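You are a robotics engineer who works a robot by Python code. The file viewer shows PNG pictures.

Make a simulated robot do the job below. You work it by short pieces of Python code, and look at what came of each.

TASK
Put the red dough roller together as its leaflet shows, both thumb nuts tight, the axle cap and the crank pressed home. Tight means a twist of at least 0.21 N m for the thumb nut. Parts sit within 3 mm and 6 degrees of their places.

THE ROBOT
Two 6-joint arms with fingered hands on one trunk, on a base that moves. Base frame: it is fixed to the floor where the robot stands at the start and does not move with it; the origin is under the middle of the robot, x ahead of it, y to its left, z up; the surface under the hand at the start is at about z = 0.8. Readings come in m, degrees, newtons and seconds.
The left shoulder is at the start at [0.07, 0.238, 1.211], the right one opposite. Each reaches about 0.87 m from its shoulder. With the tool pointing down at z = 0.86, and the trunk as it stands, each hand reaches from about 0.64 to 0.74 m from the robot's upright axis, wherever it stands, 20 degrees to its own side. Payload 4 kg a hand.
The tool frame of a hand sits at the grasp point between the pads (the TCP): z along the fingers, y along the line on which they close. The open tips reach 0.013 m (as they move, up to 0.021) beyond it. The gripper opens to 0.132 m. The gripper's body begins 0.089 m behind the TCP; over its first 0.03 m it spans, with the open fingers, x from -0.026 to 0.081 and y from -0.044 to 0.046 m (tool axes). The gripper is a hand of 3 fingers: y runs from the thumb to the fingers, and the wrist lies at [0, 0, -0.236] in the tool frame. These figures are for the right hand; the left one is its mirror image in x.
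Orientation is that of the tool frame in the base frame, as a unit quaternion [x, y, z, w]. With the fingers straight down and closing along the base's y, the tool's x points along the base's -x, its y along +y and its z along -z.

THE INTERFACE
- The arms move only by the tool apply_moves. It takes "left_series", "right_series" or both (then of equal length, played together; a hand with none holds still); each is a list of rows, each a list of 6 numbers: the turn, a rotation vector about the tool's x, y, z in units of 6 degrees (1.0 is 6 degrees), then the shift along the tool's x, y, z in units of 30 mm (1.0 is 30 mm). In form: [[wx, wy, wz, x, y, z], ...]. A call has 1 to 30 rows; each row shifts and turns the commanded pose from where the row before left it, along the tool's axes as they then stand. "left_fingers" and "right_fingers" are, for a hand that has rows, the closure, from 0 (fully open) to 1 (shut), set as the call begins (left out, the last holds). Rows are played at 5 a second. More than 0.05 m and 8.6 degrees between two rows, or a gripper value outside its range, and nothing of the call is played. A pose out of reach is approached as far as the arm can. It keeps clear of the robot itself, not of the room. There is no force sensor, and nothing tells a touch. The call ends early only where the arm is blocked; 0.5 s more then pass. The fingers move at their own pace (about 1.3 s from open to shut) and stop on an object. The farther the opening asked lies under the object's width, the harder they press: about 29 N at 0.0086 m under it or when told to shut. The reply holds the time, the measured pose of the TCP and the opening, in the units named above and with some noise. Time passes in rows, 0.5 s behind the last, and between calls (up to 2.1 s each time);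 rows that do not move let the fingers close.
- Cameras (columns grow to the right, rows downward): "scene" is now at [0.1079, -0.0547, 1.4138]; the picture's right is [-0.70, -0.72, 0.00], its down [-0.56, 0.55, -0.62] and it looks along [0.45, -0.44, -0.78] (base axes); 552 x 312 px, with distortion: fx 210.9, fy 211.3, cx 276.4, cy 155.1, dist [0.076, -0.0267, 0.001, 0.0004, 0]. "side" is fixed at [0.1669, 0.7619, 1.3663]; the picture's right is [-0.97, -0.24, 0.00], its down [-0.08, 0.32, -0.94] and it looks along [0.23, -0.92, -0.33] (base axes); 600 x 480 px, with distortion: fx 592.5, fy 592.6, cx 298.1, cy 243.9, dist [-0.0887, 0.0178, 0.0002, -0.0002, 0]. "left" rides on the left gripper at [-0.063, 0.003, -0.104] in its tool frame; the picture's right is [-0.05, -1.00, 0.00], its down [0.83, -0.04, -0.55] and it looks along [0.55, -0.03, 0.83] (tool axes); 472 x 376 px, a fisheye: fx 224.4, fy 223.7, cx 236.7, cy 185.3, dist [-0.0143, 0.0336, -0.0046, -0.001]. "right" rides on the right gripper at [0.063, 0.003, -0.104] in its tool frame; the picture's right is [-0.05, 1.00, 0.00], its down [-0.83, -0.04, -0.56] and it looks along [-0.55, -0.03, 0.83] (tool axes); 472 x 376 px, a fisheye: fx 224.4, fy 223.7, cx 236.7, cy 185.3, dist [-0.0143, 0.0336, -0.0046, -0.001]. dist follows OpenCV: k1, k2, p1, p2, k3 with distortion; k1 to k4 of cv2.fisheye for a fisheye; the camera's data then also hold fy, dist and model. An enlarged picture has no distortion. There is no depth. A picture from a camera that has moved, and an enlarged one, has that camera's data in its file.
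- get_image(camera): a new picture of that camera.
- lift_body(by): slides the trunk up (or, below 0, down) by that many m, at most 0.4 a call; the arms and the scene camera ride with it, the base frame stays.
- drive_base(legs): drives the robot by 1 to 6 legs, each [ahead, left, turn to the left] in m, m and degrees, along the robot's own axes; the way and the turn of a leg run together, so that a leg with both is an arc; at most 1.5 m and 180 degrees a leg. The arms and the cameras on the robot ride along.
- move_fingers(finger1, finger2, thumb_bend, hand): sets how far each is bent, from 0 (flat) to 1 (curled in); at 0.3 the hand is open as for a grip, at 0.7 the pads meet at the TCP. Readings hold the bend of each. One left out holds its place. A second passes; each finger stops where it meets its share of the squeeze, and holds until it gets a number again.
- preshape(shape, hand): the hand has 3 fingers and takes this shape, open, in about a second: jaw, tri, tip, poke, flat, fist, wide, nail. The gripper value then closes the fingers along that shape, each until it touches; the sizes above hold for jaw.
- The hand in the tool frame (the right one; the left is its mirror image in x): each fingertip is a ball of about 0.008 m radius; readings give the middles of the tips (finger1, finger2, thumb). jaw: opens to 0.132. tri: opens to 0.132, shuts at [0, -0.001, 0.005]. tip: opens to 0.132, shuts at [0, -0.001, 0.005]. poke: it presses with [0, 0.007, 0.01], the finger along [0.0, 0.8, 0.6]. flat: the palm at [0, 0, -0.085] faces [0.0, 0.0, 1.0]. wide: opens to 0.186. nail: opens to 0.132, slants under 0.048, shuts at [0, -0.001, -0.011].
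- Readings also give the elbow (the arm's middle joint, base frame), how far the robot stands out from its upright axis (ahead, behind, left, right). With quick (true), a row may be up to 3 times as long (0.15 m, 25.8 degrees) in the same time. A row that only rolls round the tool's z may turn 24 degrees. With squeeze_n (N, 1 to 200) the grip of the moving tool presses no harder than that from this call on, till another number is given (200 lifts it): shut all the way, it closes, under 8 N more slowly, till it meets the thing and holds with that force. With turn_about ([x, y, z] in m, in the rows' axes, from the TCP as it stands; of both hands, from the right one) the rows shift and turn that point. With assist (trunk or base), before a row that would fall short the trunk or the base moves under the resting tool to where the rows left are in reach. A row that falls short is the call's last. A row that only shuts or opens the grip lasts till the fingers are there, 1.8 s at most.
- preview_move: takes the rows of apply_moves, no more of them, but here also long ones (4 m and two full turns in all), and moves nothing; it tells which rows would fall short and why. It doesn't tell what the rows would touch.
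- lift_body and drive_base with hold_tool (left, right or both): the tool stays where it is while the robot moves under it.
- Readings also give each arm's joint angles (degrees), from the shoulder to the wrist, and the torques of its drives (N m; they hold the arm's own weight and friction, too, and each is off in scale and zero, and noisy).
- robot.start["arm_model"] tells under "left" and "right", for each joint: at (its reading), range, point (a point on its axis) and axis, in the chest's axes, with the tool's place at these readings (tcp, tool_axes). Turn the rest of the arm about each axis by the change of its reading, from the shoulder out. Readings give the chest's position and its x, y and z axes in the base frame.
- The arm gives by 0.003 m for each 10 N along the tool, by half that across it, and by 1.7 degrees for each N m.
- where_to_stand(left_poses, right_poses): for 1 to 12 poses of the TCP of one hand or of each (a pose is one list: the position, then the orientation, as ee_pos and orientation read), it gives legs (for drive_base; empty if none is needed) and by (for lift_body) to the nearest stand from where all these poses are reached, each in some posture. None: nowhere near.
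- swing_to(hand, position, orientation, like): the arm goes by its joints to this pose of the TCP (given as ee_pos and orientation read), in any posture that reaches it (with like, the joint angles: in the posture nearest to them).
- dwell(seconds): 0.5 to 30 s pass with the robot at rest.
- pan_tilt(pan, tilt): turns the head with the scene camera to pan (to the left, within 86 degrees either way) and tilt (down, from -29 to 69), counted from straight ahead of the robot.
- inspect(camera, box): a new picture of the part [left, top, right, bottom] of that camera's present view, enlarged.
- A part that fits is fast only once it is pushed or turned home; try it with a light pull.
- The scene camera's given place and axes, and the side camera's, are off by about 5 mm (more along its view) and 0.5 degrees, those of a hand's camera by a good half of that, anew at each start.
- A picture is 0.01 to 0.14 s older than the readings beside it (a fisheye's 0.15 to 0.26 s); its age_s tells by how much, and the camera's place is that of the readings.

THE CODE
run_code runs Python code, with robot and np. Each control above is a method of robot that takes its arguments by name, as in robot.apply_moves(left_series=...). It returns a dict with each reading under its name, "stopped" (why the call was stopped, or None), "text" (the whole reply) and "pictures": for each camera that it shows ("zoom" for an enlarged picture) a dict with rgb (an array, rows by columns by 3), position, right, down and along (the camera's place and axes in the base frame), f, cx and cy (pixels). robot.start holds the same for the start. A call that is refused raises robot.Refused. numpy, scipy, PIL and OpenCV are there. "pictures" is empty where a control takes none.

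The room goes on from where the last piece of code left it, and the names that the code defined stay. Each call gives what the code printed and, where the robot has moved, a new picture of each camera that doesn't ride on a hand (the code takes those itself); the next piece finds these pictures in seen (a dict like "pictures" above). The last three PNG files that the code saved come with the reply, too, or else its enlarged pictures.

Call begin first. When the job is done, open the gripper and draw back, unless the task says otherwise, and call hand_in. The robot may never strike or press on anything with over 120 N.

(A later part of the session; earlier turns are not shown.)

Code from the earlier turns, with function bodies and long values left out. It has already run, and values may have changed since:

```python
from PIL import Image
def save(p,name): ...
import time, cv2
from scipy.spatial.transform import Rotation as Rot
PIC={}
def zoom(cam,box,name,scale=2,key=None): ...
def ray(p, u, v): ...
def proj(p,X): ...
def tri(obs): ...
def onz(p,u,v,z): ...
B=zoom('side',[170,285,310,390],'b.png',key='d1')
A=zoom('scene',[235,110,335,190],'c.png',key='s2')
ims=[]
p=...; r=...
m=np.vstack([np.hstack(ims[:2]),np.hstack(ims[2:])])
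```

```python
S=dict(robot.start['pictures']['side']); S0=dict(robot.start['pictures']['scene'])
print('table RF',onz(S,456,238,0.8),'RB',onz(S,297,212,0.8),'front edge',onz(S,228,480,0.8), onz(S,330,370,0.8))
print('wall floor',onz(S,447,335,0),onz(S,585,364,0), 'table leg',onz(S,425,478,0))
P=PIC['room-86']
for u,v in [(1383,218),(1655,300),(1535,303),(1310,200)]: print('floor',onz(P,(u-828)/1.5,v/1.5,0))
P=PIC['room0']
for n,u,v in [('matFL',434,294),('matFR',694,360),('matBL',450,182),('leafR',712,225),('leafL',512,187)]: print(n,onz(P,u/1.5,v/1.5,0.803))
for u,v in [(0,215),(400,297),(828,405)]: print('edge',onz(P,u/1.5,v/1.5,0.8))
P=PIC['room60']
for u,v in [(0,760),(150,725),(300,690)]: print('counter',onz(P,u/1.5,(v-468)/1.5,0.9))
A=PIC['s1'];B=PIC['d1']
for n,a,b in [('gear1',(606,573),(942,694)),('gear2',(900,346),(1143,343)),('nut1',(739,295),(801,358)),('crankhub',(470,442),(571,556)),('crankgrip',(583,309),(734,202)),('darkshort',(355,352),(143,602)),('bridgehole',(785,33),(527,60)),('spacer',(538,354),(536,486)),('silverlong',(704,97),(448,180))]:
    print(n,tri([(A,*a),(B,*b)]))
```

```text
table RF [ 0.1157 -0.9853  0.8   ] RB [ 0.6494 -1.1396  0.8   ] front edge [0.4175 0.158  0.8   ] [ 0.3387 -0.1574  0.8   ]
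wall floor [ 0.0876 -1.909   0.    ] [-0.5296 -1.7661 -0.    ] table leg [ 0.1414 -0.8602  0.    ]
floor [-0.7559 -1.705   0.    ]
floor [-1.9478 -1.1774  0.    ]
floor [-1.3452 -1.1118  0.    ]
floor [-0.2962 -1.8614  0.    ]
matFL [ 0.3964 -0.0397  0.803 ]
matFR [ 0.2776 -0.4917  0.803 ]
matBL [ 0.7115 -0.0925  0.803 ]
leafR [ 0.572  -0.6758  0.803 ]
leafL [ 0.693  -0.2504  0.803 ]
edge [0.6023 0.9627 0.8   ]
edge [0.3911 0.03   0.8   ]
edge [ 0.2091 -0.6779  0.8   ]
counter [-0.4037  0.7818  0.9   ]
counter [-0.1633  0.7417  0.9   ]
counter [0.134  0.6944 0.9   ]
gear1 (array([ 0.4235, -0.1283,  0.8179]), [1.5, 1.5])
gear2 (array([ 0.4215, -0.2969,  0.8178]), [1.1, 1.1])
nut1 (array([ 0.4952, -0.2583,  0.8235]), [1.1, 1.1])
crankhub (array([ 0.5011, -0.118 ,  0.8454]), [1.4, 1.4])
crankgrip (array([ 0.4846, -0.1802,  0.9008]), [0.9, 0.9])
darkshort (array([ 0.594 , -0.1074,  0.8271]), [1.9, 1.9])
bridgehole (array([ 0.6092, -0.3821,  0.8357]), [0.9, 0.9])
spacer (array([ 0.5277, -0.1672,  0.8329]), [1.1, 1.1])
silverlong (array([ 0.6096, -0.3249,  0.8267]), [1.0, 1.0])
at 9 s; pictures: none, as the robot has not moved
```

```python
from scipy.optimize import least_squares
AM=robot.start['arm_model']
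IDX=[0,1,3,4,5,6]
def fk_chest(h,q,full=False):
    m=AM[h]; R=np.eye(3); t=np.zeros(3); pts=[]
    for i in range(7):
        p=np.array(m['point'][i]); pts.append(R@p+t)
        if i==2: continue
        a=np.array(m['axis'][i]); a=a/np.linalg.norm(a)
        Ri=Rot.from_rotvec(a*np.radians(q[i]-m['at'][i])).as_matrix()
        t=R@(p-Ri@p)+t; R=R@Ri
    P=R@np.array(m['tcp'])+t; O=R@np.array(m['tool_axes']).T
    return (P,O,np.array(pts)) if full else (P,O)
def chestT(x,y,hd,z):
    return np.array([x,y,z]),Rot.from_euler('z',hd,degrees=True).as_matrix()
def ik(h,P,O,stand,q0=None,n=12,allsol=False):
    c,Rc=chestT(*stand); Pc=Rc.T@(np.array(P)-c); Oc=Rc.T@O
    rg=np.array(AM[h]['range'])[IDX]; sols=[]
    def f(x):
        q=np.zeros(7); q[IDX]=x; p,o=fk_chest(h,q)
        return np.r_[(p-Pc)*5,Rot.from_matrix(o@Oc.T).as_rotvec()]
    rs=np.random.RandomState(0)
    starts=([np.clip(np.array(q0)[IDX],rg[:,0]+.1,rg[:,1]-.1)] if q0 is not None else [])+[rs.uniform(rg[:,0],rg[:,1]) for _ in range(n)]
    for s in starts:
        r=least_squares(f,s,bounds=(rg[:,0],rg[:,1]),x_scale=57,max_nfev=60)
        if r.cost<1e-6:
            q=np.zeros(7); q[IDX]=r.x
            if not any(np.abs(q-k).max()<2 for k in sols): sols.append(q)
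            if not allsol: return q
    return sols if allsol else None
for h in ['left','right']:
    print(fk_chest(h,np.zeros(7),True))
print(np.array(AM['right']['tool_axes']))
t=time.time()
Od=Rot.from_quat([0,1,0,0]).as_matrix()
print(ik('right',[0.45,-0.3,0.83],Od,(0,0,0,1.21),allsol=True),time.time()-t)
print(ik('right',[0.45,-0.3,0.83],Od,(0,0,0,1.45),allsol=True),time.time()-t)
```

```text
(array([ 0.0695,  0.2378, -0.8718]), array([[-0.    ,  1.    ,  0.0014],
       [ 1.    ,  0.    , -0.0003],
       [-0.0003,  0.0014, -1.    ]]), array([[ 0.0682,  0.1682,  0.0005],
       [ 0.0682,  0.238 ,  0.0005],
       [ 0.0683,  0.2379, -0.0956],
       [ 0.0986,  0.238 , -0.32  ],
       [ 0.0688,  0.2379, -0.421 ],
       [ 0.0691,  0.2378, -0.6354],
       [ 0.0691,  0.2379, -0.6904]]))
(array([ 0.0694, -0.2376, -0.8717]), array([[ 0.0001,  1.    ,  0.0014],
       [ 1.    , -0.0001, -0.0003],
       [-0.0003,  0.0014, -1.    ]]), array([[ 0.0682, -0.1676,  0.0006],
       [ 0.0682, -0.2374,  0.0006],
       [ 0.0683, -0.2374, -0.0955],
       [ 0.0985, -0.2375, -0.3199],
       [ 0.0687, -0.2375, -0.4208],
       [ 0.0691, -0.2376, -0.6354],
       [ 0.0692, -0.2376, -0.6904]]))
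[[-1.     -0.0002 -0.0035]
 [-0.0002  1.     -0.0011]
 [ 0.0035 -0.0011 -1.    ]]
[] 1.7248544692993164
[array([  8.0088,   8.1865,   0.    ,  73.5159,   8.1989, -81.7734, -92.3379])] 2.933201789855957
at 9 s; pictures: none, as the robot has not moved
```

```python
def axes0(h):
    m=AM[h]; R=np.eye(3); out=[]
    for i in range(7):
        a=np.array(m['axis'][i]); 
        if i==2: out.append(a); continue
        a=a/np.linalg.norm(a); out.append(R@a)
        R=R@Rot.from_rotvec(a*np.radians(0-m['at'][i])).as_matrix()
    return np.round(np.array(out))
AX={h:axes0(h) for h in AM if h in('left','right')}
print(AX)
def Rx(a): c,s=np.cos(a),np.sin(a); return np.array([[1,0,0],[0,c,-s],[0,s,c]])
def Ry(a): c,s=np.cos(a),np.sin(a); return np.array([[c,0,s],[0,1,0],[-s,0,c]])
def Rz(a): c,s=np.cos(a),np.sin(a); return np.array([[c,-s,0],[s,c,0],[0,0,1]])
O0=np.array([[0,1,0],[1,0,0],[0,0,-1.]])
UA=np.array([0.0303,0,-0.3205]); FA=np.array([-0.0295,0,-0.3155])
RG=np.array(AM['right']['range'],float)
def wrap(a): return (a+180)%360-180
def aik(h,P,O,stand,marg=0):
    c,Rc=chestT(*stand); Pc=Rc.T@(np.array(P)-c); Oc=Rc.T@O
    ax=AX[h]; Sh=np.array([0.0682,0.2378 if h=='left' else -0.2376,0.0005])
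    W=Pc-0.2364*Oc[:,2]-Sh; d=np.linalg.norm(W)
    la,lb=np.linalg.norm(UA),np.linalg.norm(FA)
    cs=(d*d-la*la-lb*lb)/(2*la*lb)
    if abs(cs)>1: return []
    a0=np.arctan2(FA[0],-FA[2])-np.arctan2(UA[0],-UA[2])
    q4=np.arccos(cs)-a0
    v=UA+Ry(ax[3][1]*q4)@FA
    s=-W[1]/v[2]
    if abs(s)>1: return []
    out=[]
    for r in (np.arcsin(s),np.pi-np.arcsin(s)):
        u=Rx(r)@v
        pit=np.arctan2(W[0],W[2])-np.arctan2(u[0],u[2])
        R3=Ry(pit)@Rx(r)@Ry(ax[3][1]*q4)
        M=R3.T@Oc@O0.T
        b=np.arccos(np.clip(M[2,2],-1,1))
        a=np.arctan2(M[1,2],M[0,2]); g=np.arctan2(M[2,1],-M[2,0])
        for aa,bb,gg in((a,b,g),(a+np.pi,-b,g+np.pi)):
            q=wrap(np.degrees([pit*ax[0][1],r*ax[1][0],0,q4,aa*ax[4][2],bb*ax[5][1],gg*ax[6][2]]))
            mg=np.minimum(q-RG[:,0],RG[:,1]-q)[IDX].min()
            if mg>=marg: out.append(q)
    return out
print(aik('right',[0.45,-0.3,0.83],Od,(0,0,0,1.45)))
print(aik('right',[0.273,-0.3562,1.1618],Od,(0,0,0,1.21)),aik('left',[0.4112,0.3603,1.0818],Od,(0,0,0,1.21)))
for zc in (1.21,1.35,1.48):
    print('trunk',zc)
    for x in np.arange(0.8,0.15,-0.05):
        s=''
        for y in np.arange(0.3,-0.85,-0.05):
            so=aik('right',[x,y,0.83],Od,(0,0,0,zc))
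            if not so: s+='    .'
            else:
                q=min(so,key=lambda q:abs(q[5])); s+='%5d'%abs(q[5])
        print('%.2f'%x,s)
```

```text
{'left': array([[ 0., -1.,  0.],
       [ 1.,  0.,  0.],
       [ 0.,  0.,  0.],
       [ 0., -1.,  0.],
       [-0.,  0.,  1.],
       [ 0., -1.,  0.],
       [-0.,  0.,  1.]]), 'right': array([[ 0., -1.,  0.],
       [-1., -0., -0.],
       [ 0.,  0.,  0.],
       [-0., -1.,  0.],
       [ 0., -0., -1.],
       [-0., -1.,  0.],
       [ 0., -0., -1.]])}
[array([  8.0054,   8.1906,   0.    ,  73.5771,   8.1957, -81.7478, -92.3326])]
[array([  37.3286,  101.9338,    0.    ,  134.31  ,  124.8263, -108.6057,  -43.852 ]), array([ 37.3286, 101.9338,   0.    , 134.31  , -55.1737, 108.6057, 136.148 ])] [array([ -8.55  , 142.1246,   0.    , 117.7846, 135.6601, -60.3042, 109.236 ]), array([ -8.55  , 142.1246,   0.    , 117.7846, -44.3399,  60.3042, -70.764 ])]
trunk 1.21
0.80     .    .    .    .    .    .    .    .    .    .    .    .    .    .    .    .    .    .    .    .    .    .    .
0.75     .    .    .    .    .    .    .    .    .    .    .    .    .    .    .    .    .    .    .    .    .    .    .
0.70     .    .    .    .    .    .    .    .    .    .    .    .    .    .    .    .    .    .    .    .    .    .    .
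0.65     .    .    .    .    .    .    .   92   97  100  101  101  100   98   95   87    .    .    .    .    .    .    .
0.60     .    .    .    .    .    .    .  104  107  109  110  110  110  108  106  102   97   89    .    .    .    .    .
0.55     .    .    .    .    .    .    .    .  112    .    .    .    .  114  111  108  104  100   94    .    .    .    .
0.50     .    .    .    .    .    .    .    .    .    .    .    .    .    .  114   33   37   41   99   94    .    .    .
0.45     .    .    .    .    .    .    .    .    .    .    .    .    .    .   26   31   36   39   43   47   92    .    .
0.40     .    .    .    .    .    .    .    .    .    .    .    .    .   22   30   39   45   49   49   48   50   88    .
0.35     .    .    .    .    .    .    .    .    .    .    .    .    .   30   48    .    .    .    .    .   58   53    .
0.30     .    .    .    .    .    .    .    .    .    .    .    .   27   56    .    .    .    .    .    .    .    .   83
0.25     .    .    .    .    .    .    .    .    .    .    .    .    .    .    .    .    .    .    .    .    .    .    .
0.20     .    .    .    .    .    .    .    .    .    .    .    .    .    .    .    .    .    .    .    .    .    .    .
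trunk 1.35
0.80     .    .    .    .    .    .    .    .    .    .    .    .    .    .    .    .    .    .    .    .    .    .    .
0.75     .    .    .    .    .    .    .    .    .    .    .    .    .    .    .    .    .    .    .    .    .    .    .
0.70     .    .    .    .    .    .    .    .    .    .    .    .    .    .    .    .    .    .    .    .    .    .    .
0.65     .    .    .    .    .    .    .    .    .    .    .    .    .    .    .    .    .    .    .    .    .    .    .
0.60     .    .    .    .    .    .    .   77   82   84   86   86   85   83   80    .    .    .    .    .    .    .    .
0.55     .    .    .    .    .    .    .   87   90   92   93   93   93   91   89   86   81    .    .    .    .    .    .
0.50     .    .    .    .    .    .    .    .   94   96   98   98   97   95   93   90   86   82   75    .    .    .    .
0.45     .    .    .    .    .    .    .    .   95   98  100  100   99   97   94   90   87   84   80   75    .    .    .
0.40     .    .    .    .    .    .    .    .    .   98  101  102  100   97   92   88   84   81   79   77   71    .    .
0.35     .    .    .    .    .    .    .    .    .   97  100  101   99   94   88   82   76   73   72   72   73    .    .
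0.30     .    .    .    .    .    .    .    .    .    .   98  100   96   89   80   71   63   59   58   62   66   69    .
0.25     .    .    .    .    .    .    .    .    .    .   95   96   92   82   69   53    .    .    .   42   55   64    .
0.20     .    .    .    .    .    .    .    .    .    .   89   91   85   72   53    .    .    .    .    .    .   55    .
trunk 1.48
0.80     .    .    .    .    .    .    .    .    .    .    .    .    .    .    .    .    .    .    .    .    .    .    .
0.75     .    .    .    .    .    .    .    .    .    .    .    .    .    .    .    .    .    .    .    .    .    .    .
0.70     .    .    .    .    .    .    .    .    .    .    .    .    .    .    .    .    .    .    .    .    .    .    .
0.65     .    .    .    .    .    .    .    .    .    .    .    .    .    .    .    .    .    .    .    .    .    .    .
0.60     .    .    .    .    .    .    .    .    .    .    .    .    .    .    .    .    .    .    .    .    .    .    .
0.55     .    .    .    .    .    .    .    .    .    .   59   60   57    .    .    .    .    .    .    .    .    .    .
0.50     .    .    .    .    .    .    .   64   68   70   71   72   71   69   66   60    .    .    .    .    .    .    .
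0.45     .    .    .    .    .    .    .   70   73   75   76   76   75   74   71   68   64    .    .    .    .    .    .
0.40     .    .    .    .    .    .    .    .   74   76   77   78   77   75   73   70   67   63    .    .    .    .    .
0.35     .    .    .    .    .    .    .    .   74   76   77   78   77   75   72   69   66   64   60    .    .    .    .
0.30     .    .    .    .    .    .    .    .   71   74   76   76   75   73   70   66   63   61   59   57    .    .    .
0.25     .    .    .    .    .    .    .    .    .   71   73   74   73   70   66   62   58   56   55   55    .    .    .
0.20     .    .    .    .    .    .    .    .    .   67   70   70   68   65   61   56   52   49   49   50   52    .    .
at 9 s; pictures: none, as the robot has not moved
```

```python
Z=[0,0,0,0,0,0]
def grip(h,c,n=1,**k):
    return robot.apply_moves(**{h+'_series':[Z]*n,h+'_fingers':float(c)},**k)
robot.pan_tilt(pan=-50,tilt=35)
ims=[];ims2=[]
for sh in ['jaw','tri','tip','nail']:
    r=robot.preshape(shape=sh,hand='right')
    for c in [0,0.4,0.6,0.7,0.8,0.9,1.0]:
        r=grip('right',c)
        print(sh,c,r['right_gripper_width'],r['right_bend'],r['right_fingertips'])
        if c==0.8:
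            p=zoom('side',[350,80,440,180],None,1); ims.append(p['rgb'])
            p=robot.get_image(camera='right')['pictures']['right']; ims2.append(p['rgb'])
    r=grip('right',0)
Image.fromarray(np.vstack([np.hstack(ims[:2]),np.hstack(ims[2:])])).save('a.png')
Image.fromarray(np.vstack([np.hstack(ims2[:2]),np.hstack(ims2[2:])])).save('b.png')
print(r['text'])
```

```text
jaw 0 0.1318 [0.3, 0.3, 0.3] [[0.0126, 0.0739, 0.0055], [-0.0124, 0.0737, 0.0055], [0.0002, -0.0753, 0.0044]]
jaw 0.4 0.0763 [0.48, 0.48, 0.46] [[0.0116, 0.0448, 0.0046], [-0.0121, 0.0447, 0.0048], [0.0003, -0.0471, 0.0045]]
jaw 0.6 0.0518 [0.54, 0.54, 0.54] [[0.0123, 0.034, 0.005], [-0.0122, 0.034, 0.0049], [0.0004, -0.0352, 0.0035]]
jaw 0.7 0.0372 [0.59, 0.59, 0.59] [[0.0122, 0.0257, 0.0049], [-0.0124, 0.0259, 0.0052], [0.0, -0.0271, 0.0042]]
jaw 0.8 0.0254 [0.64, 0.64, 0.63] [[0.0121, 0.0191, 0.004], [-0.0122, 0.0189, 0.0036], [0.0001, -0.0182, 0.0035]]
jaw 0.9 0.0116 [0.69, 0.69, 0.68] [[0.0119, 0.0105, 0.003], [-0.0119, 0.0105, 0.0024], [0.0002, -0.0083, 0.0006]]
jaw 1.0 0.0 [0.72, 0.72, 0.72] [[0.0113, 0.0032, 0.0032], [-0.0123, 0.0033, 0.004], [-0.0001, -0.0009, 0.0009]]
tri 0 0.1319 [0.3, 0.3, 0.29] [[0.0118, 0.0737, 0.0052], [-0.012, 0.0742, 0.0048], [-0.0004, -0.076, 0.0043]]
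tri 0.4 0.0779 [0.47, 0.47, 0.47] [[0.0118, 0.0466, 0.0049], [-0.0113, 0.0479, 0.0046], [0.0003, -0.048, 0.0043]]
tri 0.6 0.0522 [0.55, 0.55, 0.54] [[0.012, 0.0345, 0.005], [-0.0123, 0.0339, 0.0053], [-0.0001, -0.0352, 0.0035]]
tri 0.7 0.0377 [0.59, 0.59, 0.58] [[0.012, 0.0267, 0.005], [-0.012, 0.0267, 0.0047], [0.0001, -0.028, 0.0033]]
tri 0.8 0.0242 [0.65, 0.65, 0.63] [[0.0124, 0.0185, 0.004], [-0.0127, 0.0182, 0.0037], [0.001, -0.018, 0.0027]]
tri 0.9 0.012 [0.66, 0.66, 0.66] [[0.0116, 0.0152, 0.0063], [-0.012, 0.0154, 0.0061], [-0.0006, -0.0149, 0.004]]
tri 1.0 0.0 [0.72, 0.72, 0.71] [[0.0114, 0.0041, 0.0032], [-0.0116, 0.0038, 0.0039], [0.0001, -0.0053, 0.0029]]
tip 0 0.1316 [0.3, 0.3, 0.3] [[0.0127, 0.0746, 0.0043], [-0.0123, 0.0743, 0.0048], [-0.0003, -0.0755, 0.004]]
tip 0.4 0.0753 [0.48, 0.48, 0.47] [[0.0125, 0.0443, 0.0052], [-0.0114, 0.0447, 0.006], [0.0002, -0.0466, 0.006]]
tip 0.6 0.0515 [0.55, 0.55, 0.54] [[0.011, 0.0338, 0.0055], [-0.012, 0.0341, 0.0049], [0.0, -0.0342, 0.0044]]
tip 0.7 0.0393 [0.59, 0.59, 0.58] [[0.0117, 0.0269, 0.0051], [-0.0119, 0.0269, 0.0048], [0.0001, -0.0279, 0.0041]]
tip 0.8 0.0255 [0.62, 0.62, 0.62] [[0.0125, 0.021, 0.0051], [-0.0121, 0.0208, 0.005], [0.0, -0.0219, 0.0039]]
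tip 0.9 0.0142 [0.67, 0.67, 0.66] [[0.0122, 0.0138, 0.0053], [-0.0119, 0.0138, 0.0046], [0.001, -0.0144, 0.0034]]
tip 1.0 0.0 [0.72, 0.72, 0.7] [[0.012, 0.0027, 0.0036], [-0.0123, 0.0029, 0.0037], [-0.0007, -0.0016, 0.0029]]
nail 0 0.1322 [0.3, 0.3, 0.3] [[0.0122, 0.0737, 0.0051], [-0.0122, 0.0749, 0.0048], [-0.0008, -0.0759, 0.0047]]
nail 0.4 0.0794 [0.46, 0.46, 0.46] [[0.0123, 0.0472, 0.0042], [-0.0118, 0.0476, 0.005], [0.0001, -0.0479, 0.0057]]
nail 0.6 0.0527 [0.57, 0.57, 0.42] [[0.0118, 0.0341, -0.0085], [-0.0126, 0.0343, -0.0084], [-0.0002, -0.0359, -0.0066]]
nail 0.7 0.0405 [0.62, 0.62, 0.45] [[0.012, 0.0282, -0.0111], [-0.0117, 0.0285, -0.0101], [0.0009, -0.0292, -0.0116]]
nail 0.8 0.0267 [0.68, 0.68, 0.51] [[0.0122, 0.0196, -0.0107], [-0.0118, 0.02, -0.0106], [0.0003, -0.0223, -0.0119]]
nail 0.9 0.0113 [0.73, 0.73, 0.9] [[0.0127, 0.0122, -0.0123], [-0.0121, 0.0118, -0.0122], [0.0004, -0.0135, -0.0132]]
nail 1.0 0.0 [0.78, 0.78, 0.9] [[0.0125, 0.0012, -0.0128], [-0.0127, 0.0025, -0.0124], [0.0003, -0.0027, -0.0145]]
time: 49.7
left_ee_pos: [0.4109, 0.36, 1.0821]
left_orientation: [-0.001, 1.0, 0.0, 0.0]
left_gripper_width: 0.1317
left_shape: jaw
left_bend: [0.3, 0.3, 0.3]
left_fingertips: [[-0.0125, 0.0738, 0.0048], [0.0122, 0.0735, 0.0056], [0.0002, -0.0749, 0.004]]
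left_joint angles: [-7.8, 141.0, 0.0, 118.5, -45.5, 60.9, -69.9]
left_joint torques: [7.76, 7.07, 0.07, -4.04, 0.01, 0.0, 0.01]
left_elbow: [0.1337, 0.439, 1.4517]
right_ee_pos: [0.2707, -0.3557, 1.1626]
right_orientation: [0.0, 1.0, 0.0, 0.0]
right_gripper_width: 0.1315
right_shape: nail
right_bend: [0.3, 0.3, 0.3]
right_fingertips: [[0.0121, 0.0735, 0.0048], [-0.0122, 0.0732, 0.0049], [0.0003, -0.0751, 0.0043]]
right_joint angles: [41.5, 94.2, 0.0, 135.0, -55.9, 115.4, 141.3]
right_joint torques: [3.35, 8.2, 0.23, -3.6, -0.12, -0.2, 0.03]
right_elbow: [0.0791, -0.5607, 1.2494]
right joints allow a turn about the tool's z of: [30.0, -310.0]
trunk travel left (down, up): [-0.656, 0.284]
robot x, y, heading: [0.0011, -0.0001, 0.0]
stands out: [0.498, 0.235, 0.515, 0.628]
chest position: [0.0016, -0.0004, 1.2108]
chest axes: [[1.0, 0.0, -0.0015], [0.0, 1.0, 0.0003], [0.0015, -0.0003, 1.0]]
head pan, tilt: [-50.0, 35.0]
at 50 s; pictures: scene, side, a.png, b.png
```

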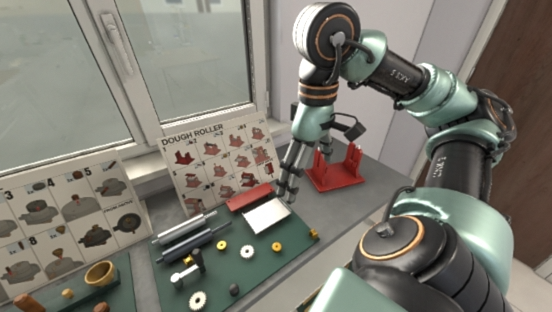

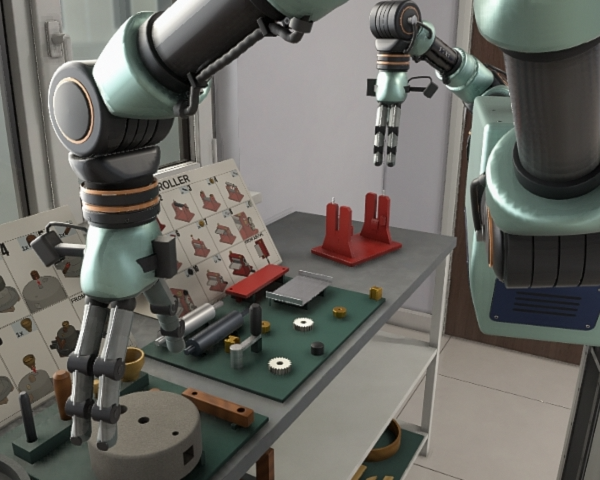

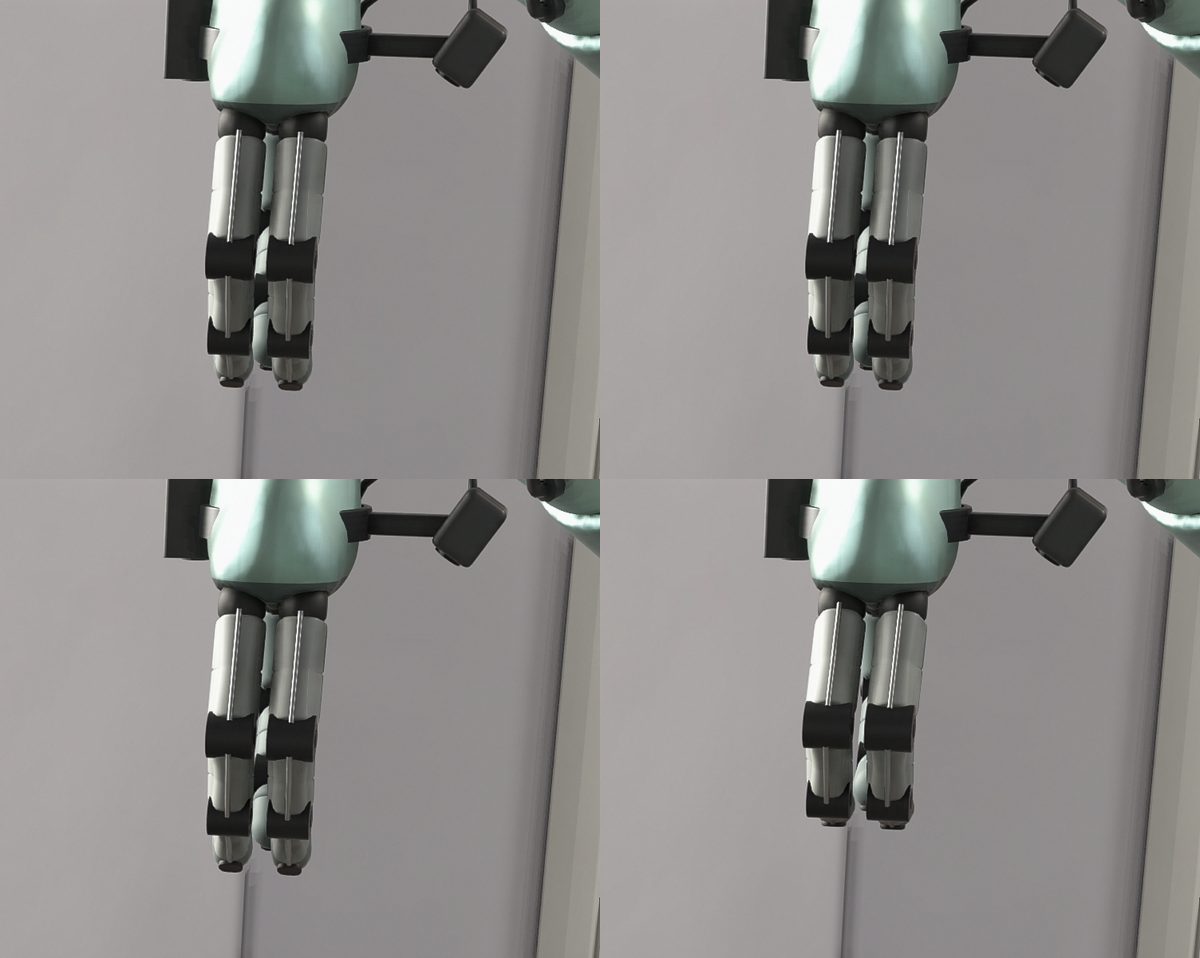

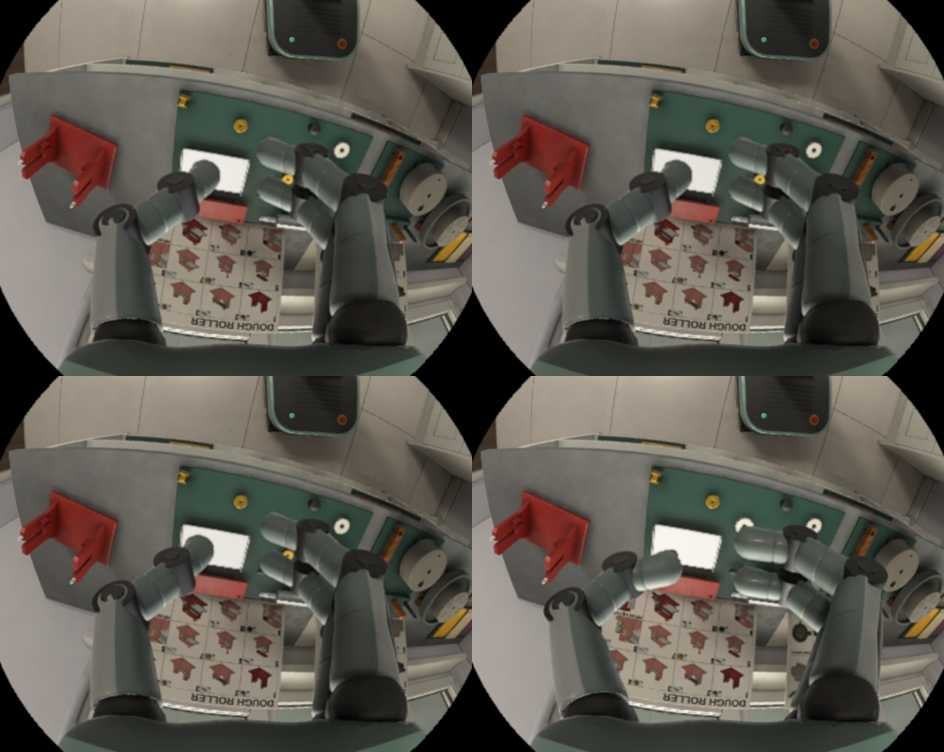

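```python
ST={}
def upd(r):
    for k,v in r.items():
        if k not in('pictures','text'): ST[k]=v
    ST['text']=r.get('text')
    if r.get('stopped'): print('STOPPED:',r['stopped'])
    return r
def pose(h):
    return np.array(ST[h+'_ee_pos'],float),Rot.from_quat(ST[h+'_orientation']).as_matrix()
def stand():
    x,y,hd=ST['robot x, y, heading']; return (x,y,hd,ST['chest position'][2])
def Odown(yaw):
    # tool y (thumb->fingers) has heading yaw
    y=np.array([np.cos(np.radians(yaw)),np.sin(np.radians(yaw)),0]); z=np.array([0,0,-1.])
    return np.stack([np.cross(y,z),y,z],1)
def quat(O): return Rot.from_matrix(O).as_quat().tolist()
def status(h='right'):
    P,O=pose(h)
    print(h,'P',P,'x',O[:,0],'y',O[:,1],'z',O[:,2],'\n  q',ST[h+'_joint angles'],'w',ST[h+'_gripper_width'],'stand',stand())
upd(robot.preshape(shape='jaw',hand='right'))
upd(robot.lift_body(by=0.24)); status(); status('left')
for P in ([0.42,-0.33,1.08],[0.42,-0.33,1.02],[0.5,-0.4,1.08],[0.55,-0.3,1.08]):
    print(P,aik('right',P,Odown(75),stand()))
for P in ([0.3,0.35,1.1],[0.25,0.3,1.05],[0.2,0.3,1.0]):
    print(P,aik('left',P,Odown(90),stand()))
print(ST['text'])
```

```text
right P [ 0.2728 -0.3564  1.4011] x [-1.  0.  0.] y [0. 1. 0.] z [ 0.  0. -1.] 
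  q [41.4, 94.4, 0.0, 135.1, -55.8, 115.1, 141.3] w 0.1315 stand (0.0012, -0.0001, 0.0, 1.4506)
left P [0.4106 0.3615 1.3206] x [-1.    -0.002 -0.   ] y [-0.002  1.     0.   ] z [ 0.  0. -1.] 
  q [-7.7, 140.8, 0.0, 118.6, -45.8, 60.9, -69.7] w 0.1317 stand (0.0012, -0.0001, 0.0, 1.4506)
[0.42, -0.33, 1.08] []
[0.42, -0.33, 1.02] [array([   4.0168,   22.8741,    0.    ,  110.5351,   24.8795, -112.8301,  -66.4924]), array([   4.0168,   22.8741,    0.    ,  110.5351, -155.1205,  112.8301,  113.5076])]
[0.5, -0.4, 1.08] []
[0.55, -0.3, 1.08] []
[0.3, 0.35, 1.1] []
[0.25, 0.3, 1.05] []
[0.2, 0.3, 1.0] [array([-44.8586,  46.0439,   0.    , 142.9305,  30.7006, -88.1321, 125.0782]), array([ -44.8586,   46.0439,    0.    ,  142.9305, -149.2994,   88.1321,  -54.9218])]
time: 54.1
left_ee_pos: [0.4106, 0.3615, 1.3206]
left_orientation: [-0.001, 1.0, 0.0, 0.0]
left_gripper_width: 0.1317
left_shape: jaw
left_bend: [0.3, 0.3, 0.3]
left_fingertips: [[-0.0125, 0.0738, 0.0048], [0.0122, 0.0735, 0.0056], [0.0002, -0.0749, 0.004]]
left_joint angles: [-7.7, 140.8, 0.0, 118.6, -45.8, 60.9, -69.7]
left_joint torques: [8.04, 6.83, 0.16, -3.97, 0.06, 0.12, -0.07]
left_elbow: [0.1348, 0.4398, 1.6928]
right_ee_pos: [0.2728, -0.3564, 1.4011]
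right_orientation: [0.0, 1.0, 0.0, 0.0]
right_gripper_width: 0.1315
right_shape: jaw
right_bend: [0.3, 0.3, 0.29]
right_fingertips: [[0.0124, 0.0739, 0.005], [-0.0119, 0.0741, 0.005], [-0.0003, -0.0755, 0.0042]]
right_joint angles: [41.4, 94.4, 0.0, 135.1, -55.8, 115.1, 141.3]
right_joint torques: [3.59, 8.53, 0.33, -3.69, -0.03, -0.19, 0.0]
right_elbow: [0.0745, -0.5589, 1.4899]
trunk travel left (down, up): [-0.896, 0.044]
robot x, y, heading: [0.0012, -0.0001, 0.0]
stands out: [0.498, 0.235, 0.516, 0.628]
chest position: [0.0033, -0.0005, 1.4506]
chest axes: [[1.0, 0.0, -0.0016], [0.0, 1.0, 0.0001], [0.0016, -0.0001, 1.0]]
head pan, tilt: [-50.0, 35.0]
at 54 s; pictures: scene, side
```

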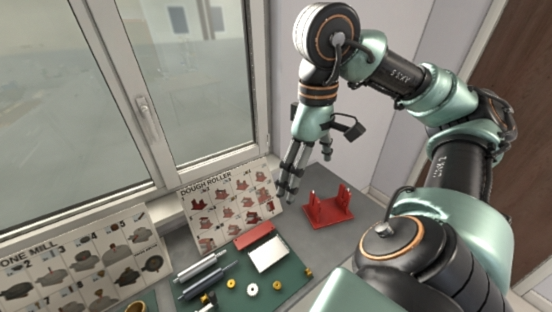

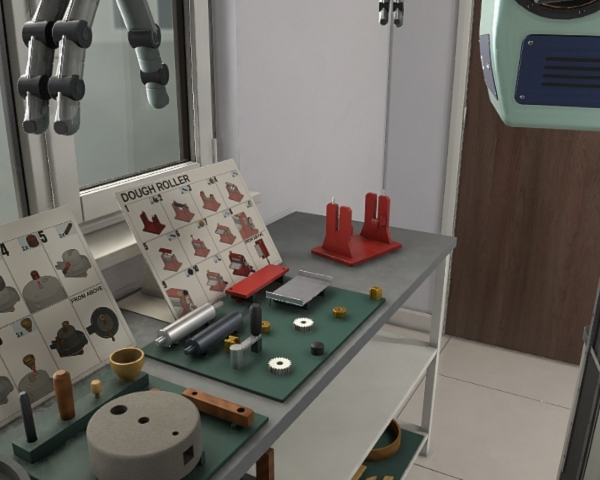

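```python
def Otilt(yaw,tilt,hd):
    # Odown, fingers leaned by tilt deg toward heading hd
    a=np.array([-np.sin(np.radians(hd)),np.cos(np.radians(hd)),0])
    return Rot.from_rotvec(-a*np.radians(tilt)).as_matrix()@Odown(yaw)
P=[0.40,-0.34,1.02]; O=Otilt(75,8,-15)
so=aik('right',P,O,stand()); print(so,O[:,2])
r=upd(robot.swing_to(hand='right',position=P,orientation=quat(O),like=so[0].tolist())); status()
r=upd(robot.dwell(seconds=0.5)); status()
p=robot.get_image(camera='right')['pictures']['right']
Image.fromarray(p['rgb']).resize((944,752),Image.LANCZOS).save('a.png')
r=robot.pan_tilt(pan=-35,tilt=55)
print(robot.get_image(camera='right').keys())
```

```text
[array([  -6.2099,   29.8357,    0.    ,  119.9585,   27.5608, -102.7389,  -60.8553]), array([  -6.2099,   29.8357,    0.    ,  119.9585, -152.4392,  102.7389,  119.1447])] [ 0.1344 -0.036  -0.9903]
right P [ 0.4    -0.3391  1.0199] x [-0.9562  0.2578 -0.1388] y [0.2603 0.9655 0.0003] z [ 0.1341 -0.0359 -0.9903] 
  q [-6.6, 30.3, 0.0, 120.6, 28.0, -102.7, -60.3] w 0.1315 stand (0.0011, -0.0001, 0.0, 1.4501)
right P [ 0.4    -0.3389  1.0199] x [-0.9562  0.2578 -0.1388] y [0.2603 0.9655 0.0003] z [ 0.1341 -0.0359 -0.9903] 
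  q [-6.7, 30.3, 0.0, 120.6, 28.0, -102.7, -60.3] w 0.1315 stand (0.0011, -0.0001, 0.0, 1.4501)
dict_keys(['stopped', 'text', 'taken', 'pictures'])
at 64 s; pictures: scene, side, a.png
```

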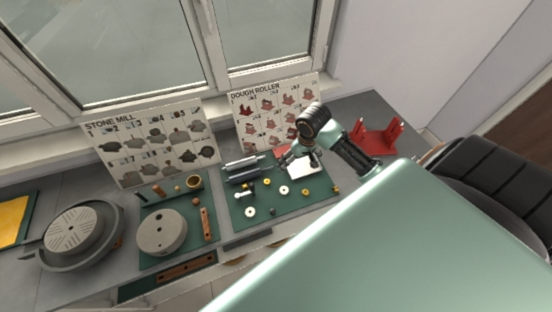

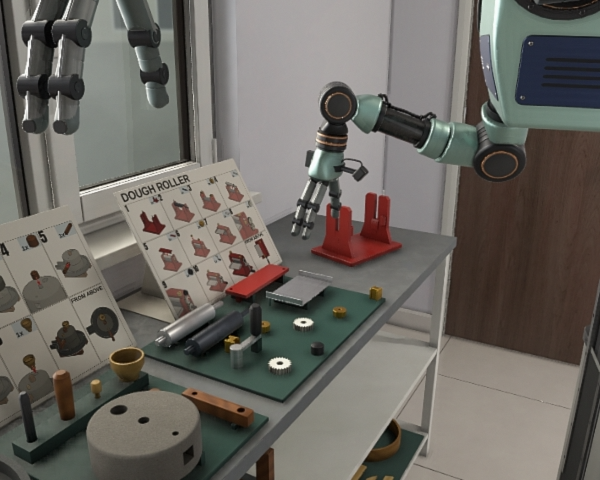

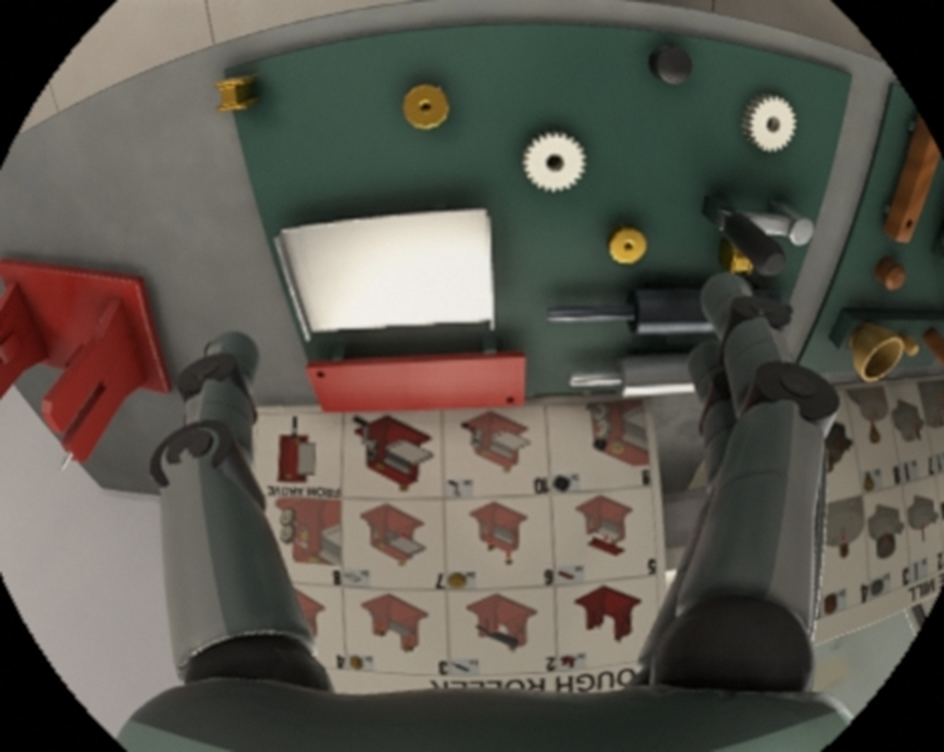

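```python
CMD={}
def sync(h): CMD[h]=pose(h)
def mkrows(P0,O0_,P1,O1,step=0.025,astep=6,nmin=1,ease=False):
    rv=Rot.from_matrix(O0_.T@O1).as_rotvec(); d=np.array(P1)-P0
    n=max(nmin,int(np.ceil(np.linalg.norm(d)/step-1e-6)),int(np.ceil(np.degrees(np.linalg.norm(rv))/astep-1e-6)))
    rows=[];poses=[]
    for k in range(n):
        Ok=O0_@Rot.from_rotvec(rv*k/n).as_matrix()
        rows.append(np.r_[np.degrees(rv)/n/6,Ok.T@d/n/0.03].tolist())
        poses.append((P0+d*(k+1)/n,O0_@Rot.from_rotvec(rv*(k+1)/n).as_matrix()))
    return rows,poses
def checkpath(h,poses,st=None,marg=1.0):
    q=np.array(ST[h+'_joint angles']); st=st or stand(); worst=999
    for i,(P,O) in enumerate(poses):
        so=aik(h,P,O,st,marg=marg)
        if not so: return False,('unreach',i,P)
        qn=min(so,key=lambda s:np.abs(s-q).max())
        if np.abs(qn-q).max()>45: return False,('jump',i,q,qn)
        q=qn
    return True,q
def mv(h,P=None,O=None,step=0.025,astep=6,fingers=None,check=True,pad=0,**kw):
    P0,O0_=CMD[h]
    P=P0 if P is None else np.array(P,float); O=O0_ if O is None else O
    rows,poses=mkrows(P0,O0_,P,O,step,astep)
    if check:
        ok,info=checkpath(h,poses)
        if not ok: raise RuntimeError(str(info))
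    rows=rows+[Z]*pad
    for i in range(0,len(rows),30):
        a={h+'_series':rows[i:i+30]}
        if fingers is not None: a[h+'_fingers']=float(fingers)
        r=upd(robot.apply_moves(**a,**kw))
        if r.get('stopped'):
            print(r['text'][:600]); sync(h); raise RuntimeError('stopped: '+str(r['stopped']))
    CMD[h]=(P,O)
    return err(h)
def err(h):
    Pm,Om=pose(h); P,O=CMD[h]
    return np.round((Pm-P)*1000,2),np.round(np.degrees(Rot.from_matrix(Om@O.T).as_rotvec()),2)
def grip(h,c,n=1,**k):
    r=upd(robot.apply_moves(**{h+'_series':[Z]*n,h+'_fingers':float(c)},**k)); return r
def dwell(s=0.5): return upd(robot.dwell(seconds=s))
def shot(cam,name=None,key=None,scale=2):
    p=dict(robot.get_image(camera=cam)['pictures'][cam]); p['s']=scale
    if cam in('left','right'): p['tool']=pose(cam); p['cam']=cam
    if name: Image.fromarray(p['rgb']).resize((p['rgb'].shape[1]*scale,p['rgb'].shape[0]*scale),Image.LANCZOS).save(name)
    if key: PIC[key]=p
    return p
CMD['right']=(np.array(P),O); sync('left')
print(mv('right',[0.42,-0.34,0.98],Odown(75)))
for i in range(4):
    dwell(); print(err('right'),ST['right_orientation'],ST['chest position'])
    p=shot('right'); Pm,Om=pose('right'); print(Om.T@(p['position']-Pm),Om.T@p['along'],Om.T@p['right'])
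print(mv('right',[0.36,-0.40,0.98],Odown(130)))
dwell(); print(err('right'))
print(mv('right',[0.42,-0.34,0.98],Odown(75)))
dwell(); print(err('right'))
```

```text
(array([ 2.1, -2.2, -1.2]), array([-0.13, -0.1 , -0.06]))
(array([ 1.7, -2.3, -1.2]), array([-0.11,  0.01, -0.06])) [0.131, 0.991, -0.001, 0.0] [0.0029, 0.0005, 1.4501]
[ 0.0634  0.0034 -0.1043] [-0.5543 -0.0272  0.8319] [-0.0523  0.9987 -0.0022]
(array([-0.9, -1.4, -0.5]), array([-0.13, -0.1 , -0.06])) [0.131, 0.991, -0.001, 0.001] [0.0026, 0.0005, 1.4501]
[ 0.0605  0.0032 -0.1039] [-0.553  -0.0273  0.8328] [-0.0523  0.9986 -0.002 ]
(array([-0.8, -1.4, -0.5]), array([-0.13, -0.1 , -0.06])) [0.131, 0.991, -0.001, 0.001] [0.0027, 0.0005, 1.4501]
[ 0.0606  0.0032 -0.1039] [-0.553  -0.0273  0.8328] [-0.0524  0.9986 -0.0021]
(array([-0.8, -1.4, -0.5]), array([-0.13, -0.1 , -0.06])) [0.131, 0.991, -0.001, 0.001] [0.0027, 0.0005, 1.4501]
[ 0.0606  0.0032 -0.1039] [-0.5529 -0.0273  0.8328] [-0.0524  0.9986 -0.002 ]
(array([-0.3, -0.1,  0.4]), array([ 0.18,  0.19, -0.12]))
(array([0.6, 0.8, 0.7]), array([ 0.11,  0.04, -0.12]))
(array([-0.9,  0.3, -1. ]), array([-0.11,  0.01,  0.18]))
(array([-0.9,  0.1, -0.9]), array([-0.11,  0.01,  0.18]))
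at 74 s; pictures: scene, side
```

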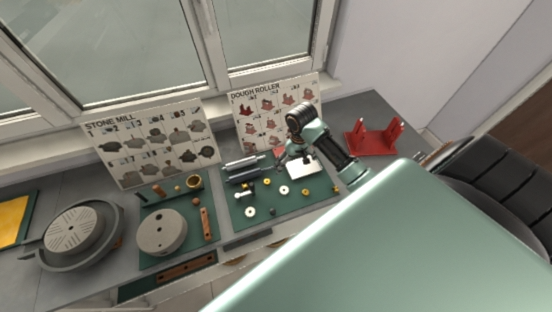

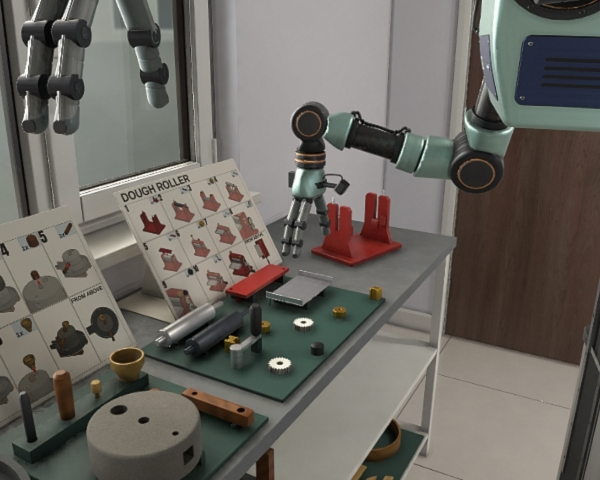

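```python
for i in range(10):
    if i in (4,7): grip('right',0)
    else: dwell()
    p=shot('right'); Pm,Om=pose('right')
    print(Pm,p['position'],p['along'],Om.T@(p['position']-Pm),ST['right_joint angles'],ST['right_elbow'],ST['right_fingertips'][2])
```

```text
[ 0.4192 -0.3399  0.9792] [ 0.3596 -0.3197  1.0839] [ 0.5269 -0.1724 -0.8322] [ 0.0628  0.0041 -0.1047] [1.4, 22.8, 0.0, 106.1, 23.7, -106.1, -68.7] [0.106, -0.3614, 1.1555] [-0.0003, -0.0755, 0.0042]
[ 0.4192 -0.3398  0.9792] [ 0.3597 -0.3196  1.0839] [ 0.527  -0.1724 -0.8322] [ 0.0627  0.0041 -0.1047] [1.4, 22.8, 0.0, 106.1, 23.7, -106.1, -68.7] [0.106, -0.3614, 1.1555] [-0.0003, -0.0755, 0.0042]
[ 0.4192 -0.3398  0.9792] [ 0.3596 -0.3196  1.0839] [ 0.5269 -0.1724 -0.8322] [ 0.0628  0.0041 -0.1047] [1.4, 22.8, 0.0, 106.1, 23.7, -106.1, -68.7] [0.106, -0.3614, 1.1555] [-0.0003, -0.0755, 0.0042]
[ 0.4191 -0.3398  0.9792] [ 0.3596 -0.3196  1.0839] [ 0.5269 -0.1723 -0.8323] [ 0.0627  0.0041 -0.1047] [1.4, 22.8, 0.0, 106.1, 23.7, -106.1, -68.7] [0.106, -0.3614, 1.1555] [-0.0003, -0.0755, 0.0042]
[ 0.4192 -0.3398  0.9792] [ 0.3596 -0.3196  1.0839] [ 0.5269 -0.1723 -0.8323] [ 0.0628  0.0041 -0.1047] [1.4, 22.8, 0.0, 106.1, 23.7, -106.1, -68.7] [0.106, -0.3614, 1.1555] [-0.0003, -0.0755, 0.0042]
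[ 0.4192 -0.3398  0.9792] [ 0.3596 -0.3196  1.0839] [ 0.5269 -0.1724 -0.8322] [ 0.0628  0.0041 -0.1047] [1.4, 22.8, 0.0, 106.1, 23.7, -106.1, -68.7] [0.106, -0.3614, 1.1555] [-0.0003, -0.0755, 0.0042]
[ 0.4192 -0.3398  0.9792] [ 0.3596 -0.3196  1.0839] [ 0.5269 -0.1724 -0.8322] [ 0.0628  0.0041 -0.1047] [1.4, 22.8, 0.0, 106.1, 23.7, -106.1, -68.7] [0.106, -0.3614, 1.1555] [-0.0003, -0.0755, 0.0042]
[ 0.4192 -0.3398  0.9792] [ 0.3596 -0.3196  1.0839] [ 0.5269 -0.1723 -0.8323] [ 0.0628  0.0041 -0.1047] [1.4, 22.8, 0.0, 106.1, 23.7, -106.1, -68.7] [0.106, -0.3614, 1.1555] [-0.0003, -0.0755, 0.0042]
[ 0.4192 -0.3398  0.9792] [ 0.3596 -0.3196  1.0839] [ 0.5269 -0.1724 -0.8323] [ 0.0628  0.0041 -0.1047] [1.4, 22.8, 0.0, 106.1, 23.7, -106.1, -68.7] [0.106, -0.3614, 1.1555] [-0.0003, -0.0755, 0.0042]
[ 0.4192 -0.3398  0.9792] [ 0.3596 -0.3196  1.0839] [ 0.5269 -0.1724 -0.8322] [ 0.0628  0.0041 -0.1047] [1.4, 22.8, 0.0, 106.1, 23.7, -106.1, -68.7] [0.106, -0.3614, 1.1555] [-0.0003, -0.0755, 0.0042]
at 79 s; pictures: scene, side
```

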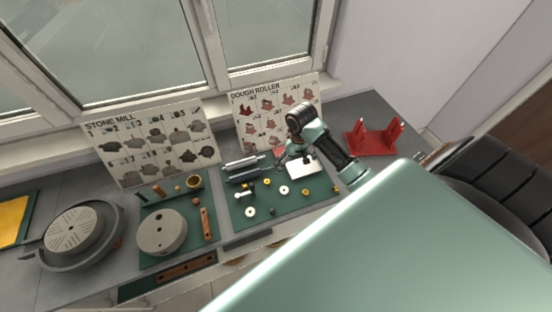

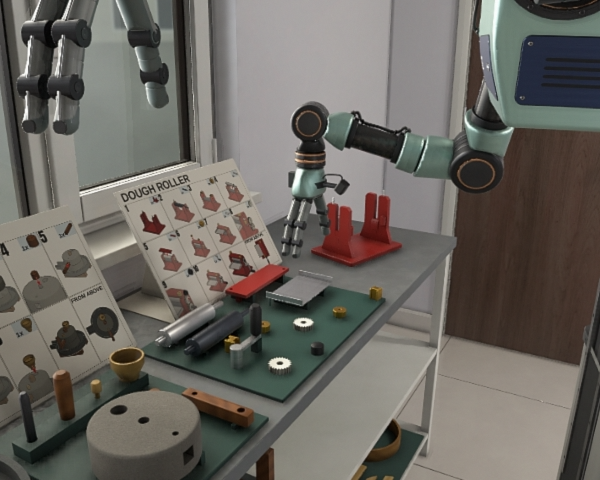

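```python
DIM={'right':(472,376),'left':(472,376),'scene':(552,312),'side':(600,480)}
def zoomat(cam,X,mag=6,name=None,key=None,scale=1,base=None):
    b=base or shot(cam,scale=1)
    b=dict(b); b['s']=1
    d=np.array(X)-b['position']
    if d@b['along']<0.2*np.linalg.norm(d): return None
    u,v=proj(b,X)[0]; W,H=DIM[cam]
    if not(2<u<W-2 and 2<v<H-2): return None
    w,h=W/mag/2,H/mag/2
    box=[max(0,u-w),max(0,v-h),min(W,u+w),min(H,v+h)]
    p=zoom(cam,box,name,scale,key)
    p['cam']=cam; p['base']={k:b[k] for k in('position','right','down','along')}
    if cam in('left','right'): p['tool']=pose(cam)
    return p
def ortho(p,C,ex,ey,half,res):
    n=int(round(2*half[0]/res)); m=int(round(2*half[1]/res))
    a=(np.arange(n)-(n-1)/2)*res; b=(np.arange(m)-(m-1)/2)*res
    A_,B_=np.meshgrid(a,b)
    X=np.array(C)+A_.reshape(-1,1)*np.array(ex)+B_.reshape(-1,1)*np.array(ey)
    q=dict(p); q['s']=1
    uv=proj(q,X).astype(np.float32).reshape(m,n,2)
    return cv2.remap(p['rgb'],uv[...,0],uv[...,1],cv2.INTER_CUBIC)
EX=np.array([0,-1.,0]); EY=np.array([-1.,0,0])
b=shot('right',scale=2); 
print([onz(b,u,v,z) for u,v,z in[(426,106,0.82)]])
LM={'g1':[0.4235,-0.1283,0.816],'g2':[0.4215,-0.2969,0.816],'n1':[0.4952,-0.2583,0.822],'b1':[0.6092,-0.3821,0.834]}
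LM['n2']=onz(PIC['s2'],595,494,0.8225).tolist(); LM['b2']=onz(PIC['s2'],577,90,0.835).tolist()
print(LM)
ims=[];raw=[]
for k,X in LM.items():
    p=zoomat('right',X,6,base=b)
    if p is None: continue
    print(k,p['rgb'].shape,p['f'],p['cx'],p['cy'],p['position'],p['along'])
    ims.append(ortho(p,X,EX,EY,(0.025,0.025),0.000125))
while len(ims)<6: ims.append(ims[0]*0)
Image.fromarray(np.vstack([np.hstack(ims[:3]),np.hstack(ims[3:])])).save('a.png')
print(b['position'],b['along'])
```

```text
[array([ 0.3493, -0.3451,  0.82  ])]
{'g1': [0.4235, -0.1283, 0.816], 'g2': [0.4215, -0.2969, 0.816], 'n1': [0.4952, -0.2583, 0.822], 'b1': [0.6092, -0.3821, 0.834], 'n2': [0.3578797430725812, -0.3647197955905811, 0.8225], 'b2': [0.528034043242165, -0.5307424223375684, 0.835]}
g1 (472, 472, 3) 574.3 -337.6 652.1 [ 0.3596 -0.3196  1.0839] [ 0.5269 -0.1724 -0.8322]
g2 (472, 472, 3) 1160.7 26.9 743.2 [ 0.3596 -0.3196  1.0839] [ 0.5269 -0.1724 -0.8322]
n1 (472, 472, 3) 1104.9 -185.5 463.9 [ 0.3596 -0.3196  1.0839] [ 0.5269 -0.1724 -0.8322]
b1 (472, 472, 3) 1283.1 166.0 -49.2 [ 0.3596 -0.3196  1.0839] [ 0.5269 -0.1724 -0.8322]
n2 (472, 472, 3) 1076.2 464.5 913.7 [ 0.3596 -0.3196  1.0839] [ 0.5269 -0.1724 -0.8322]
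b2 (472, 472, 3) 1062.3 736.0 65.0 [ 0.3596 -0.3196  1.0839] [ 0.5269 -0.1724 -0.8322]
[ 0.3596 -0.3196  1.0839] [ 0.5269 -0.1724 -0.8322]
at 79 s; pictures: a.png
```

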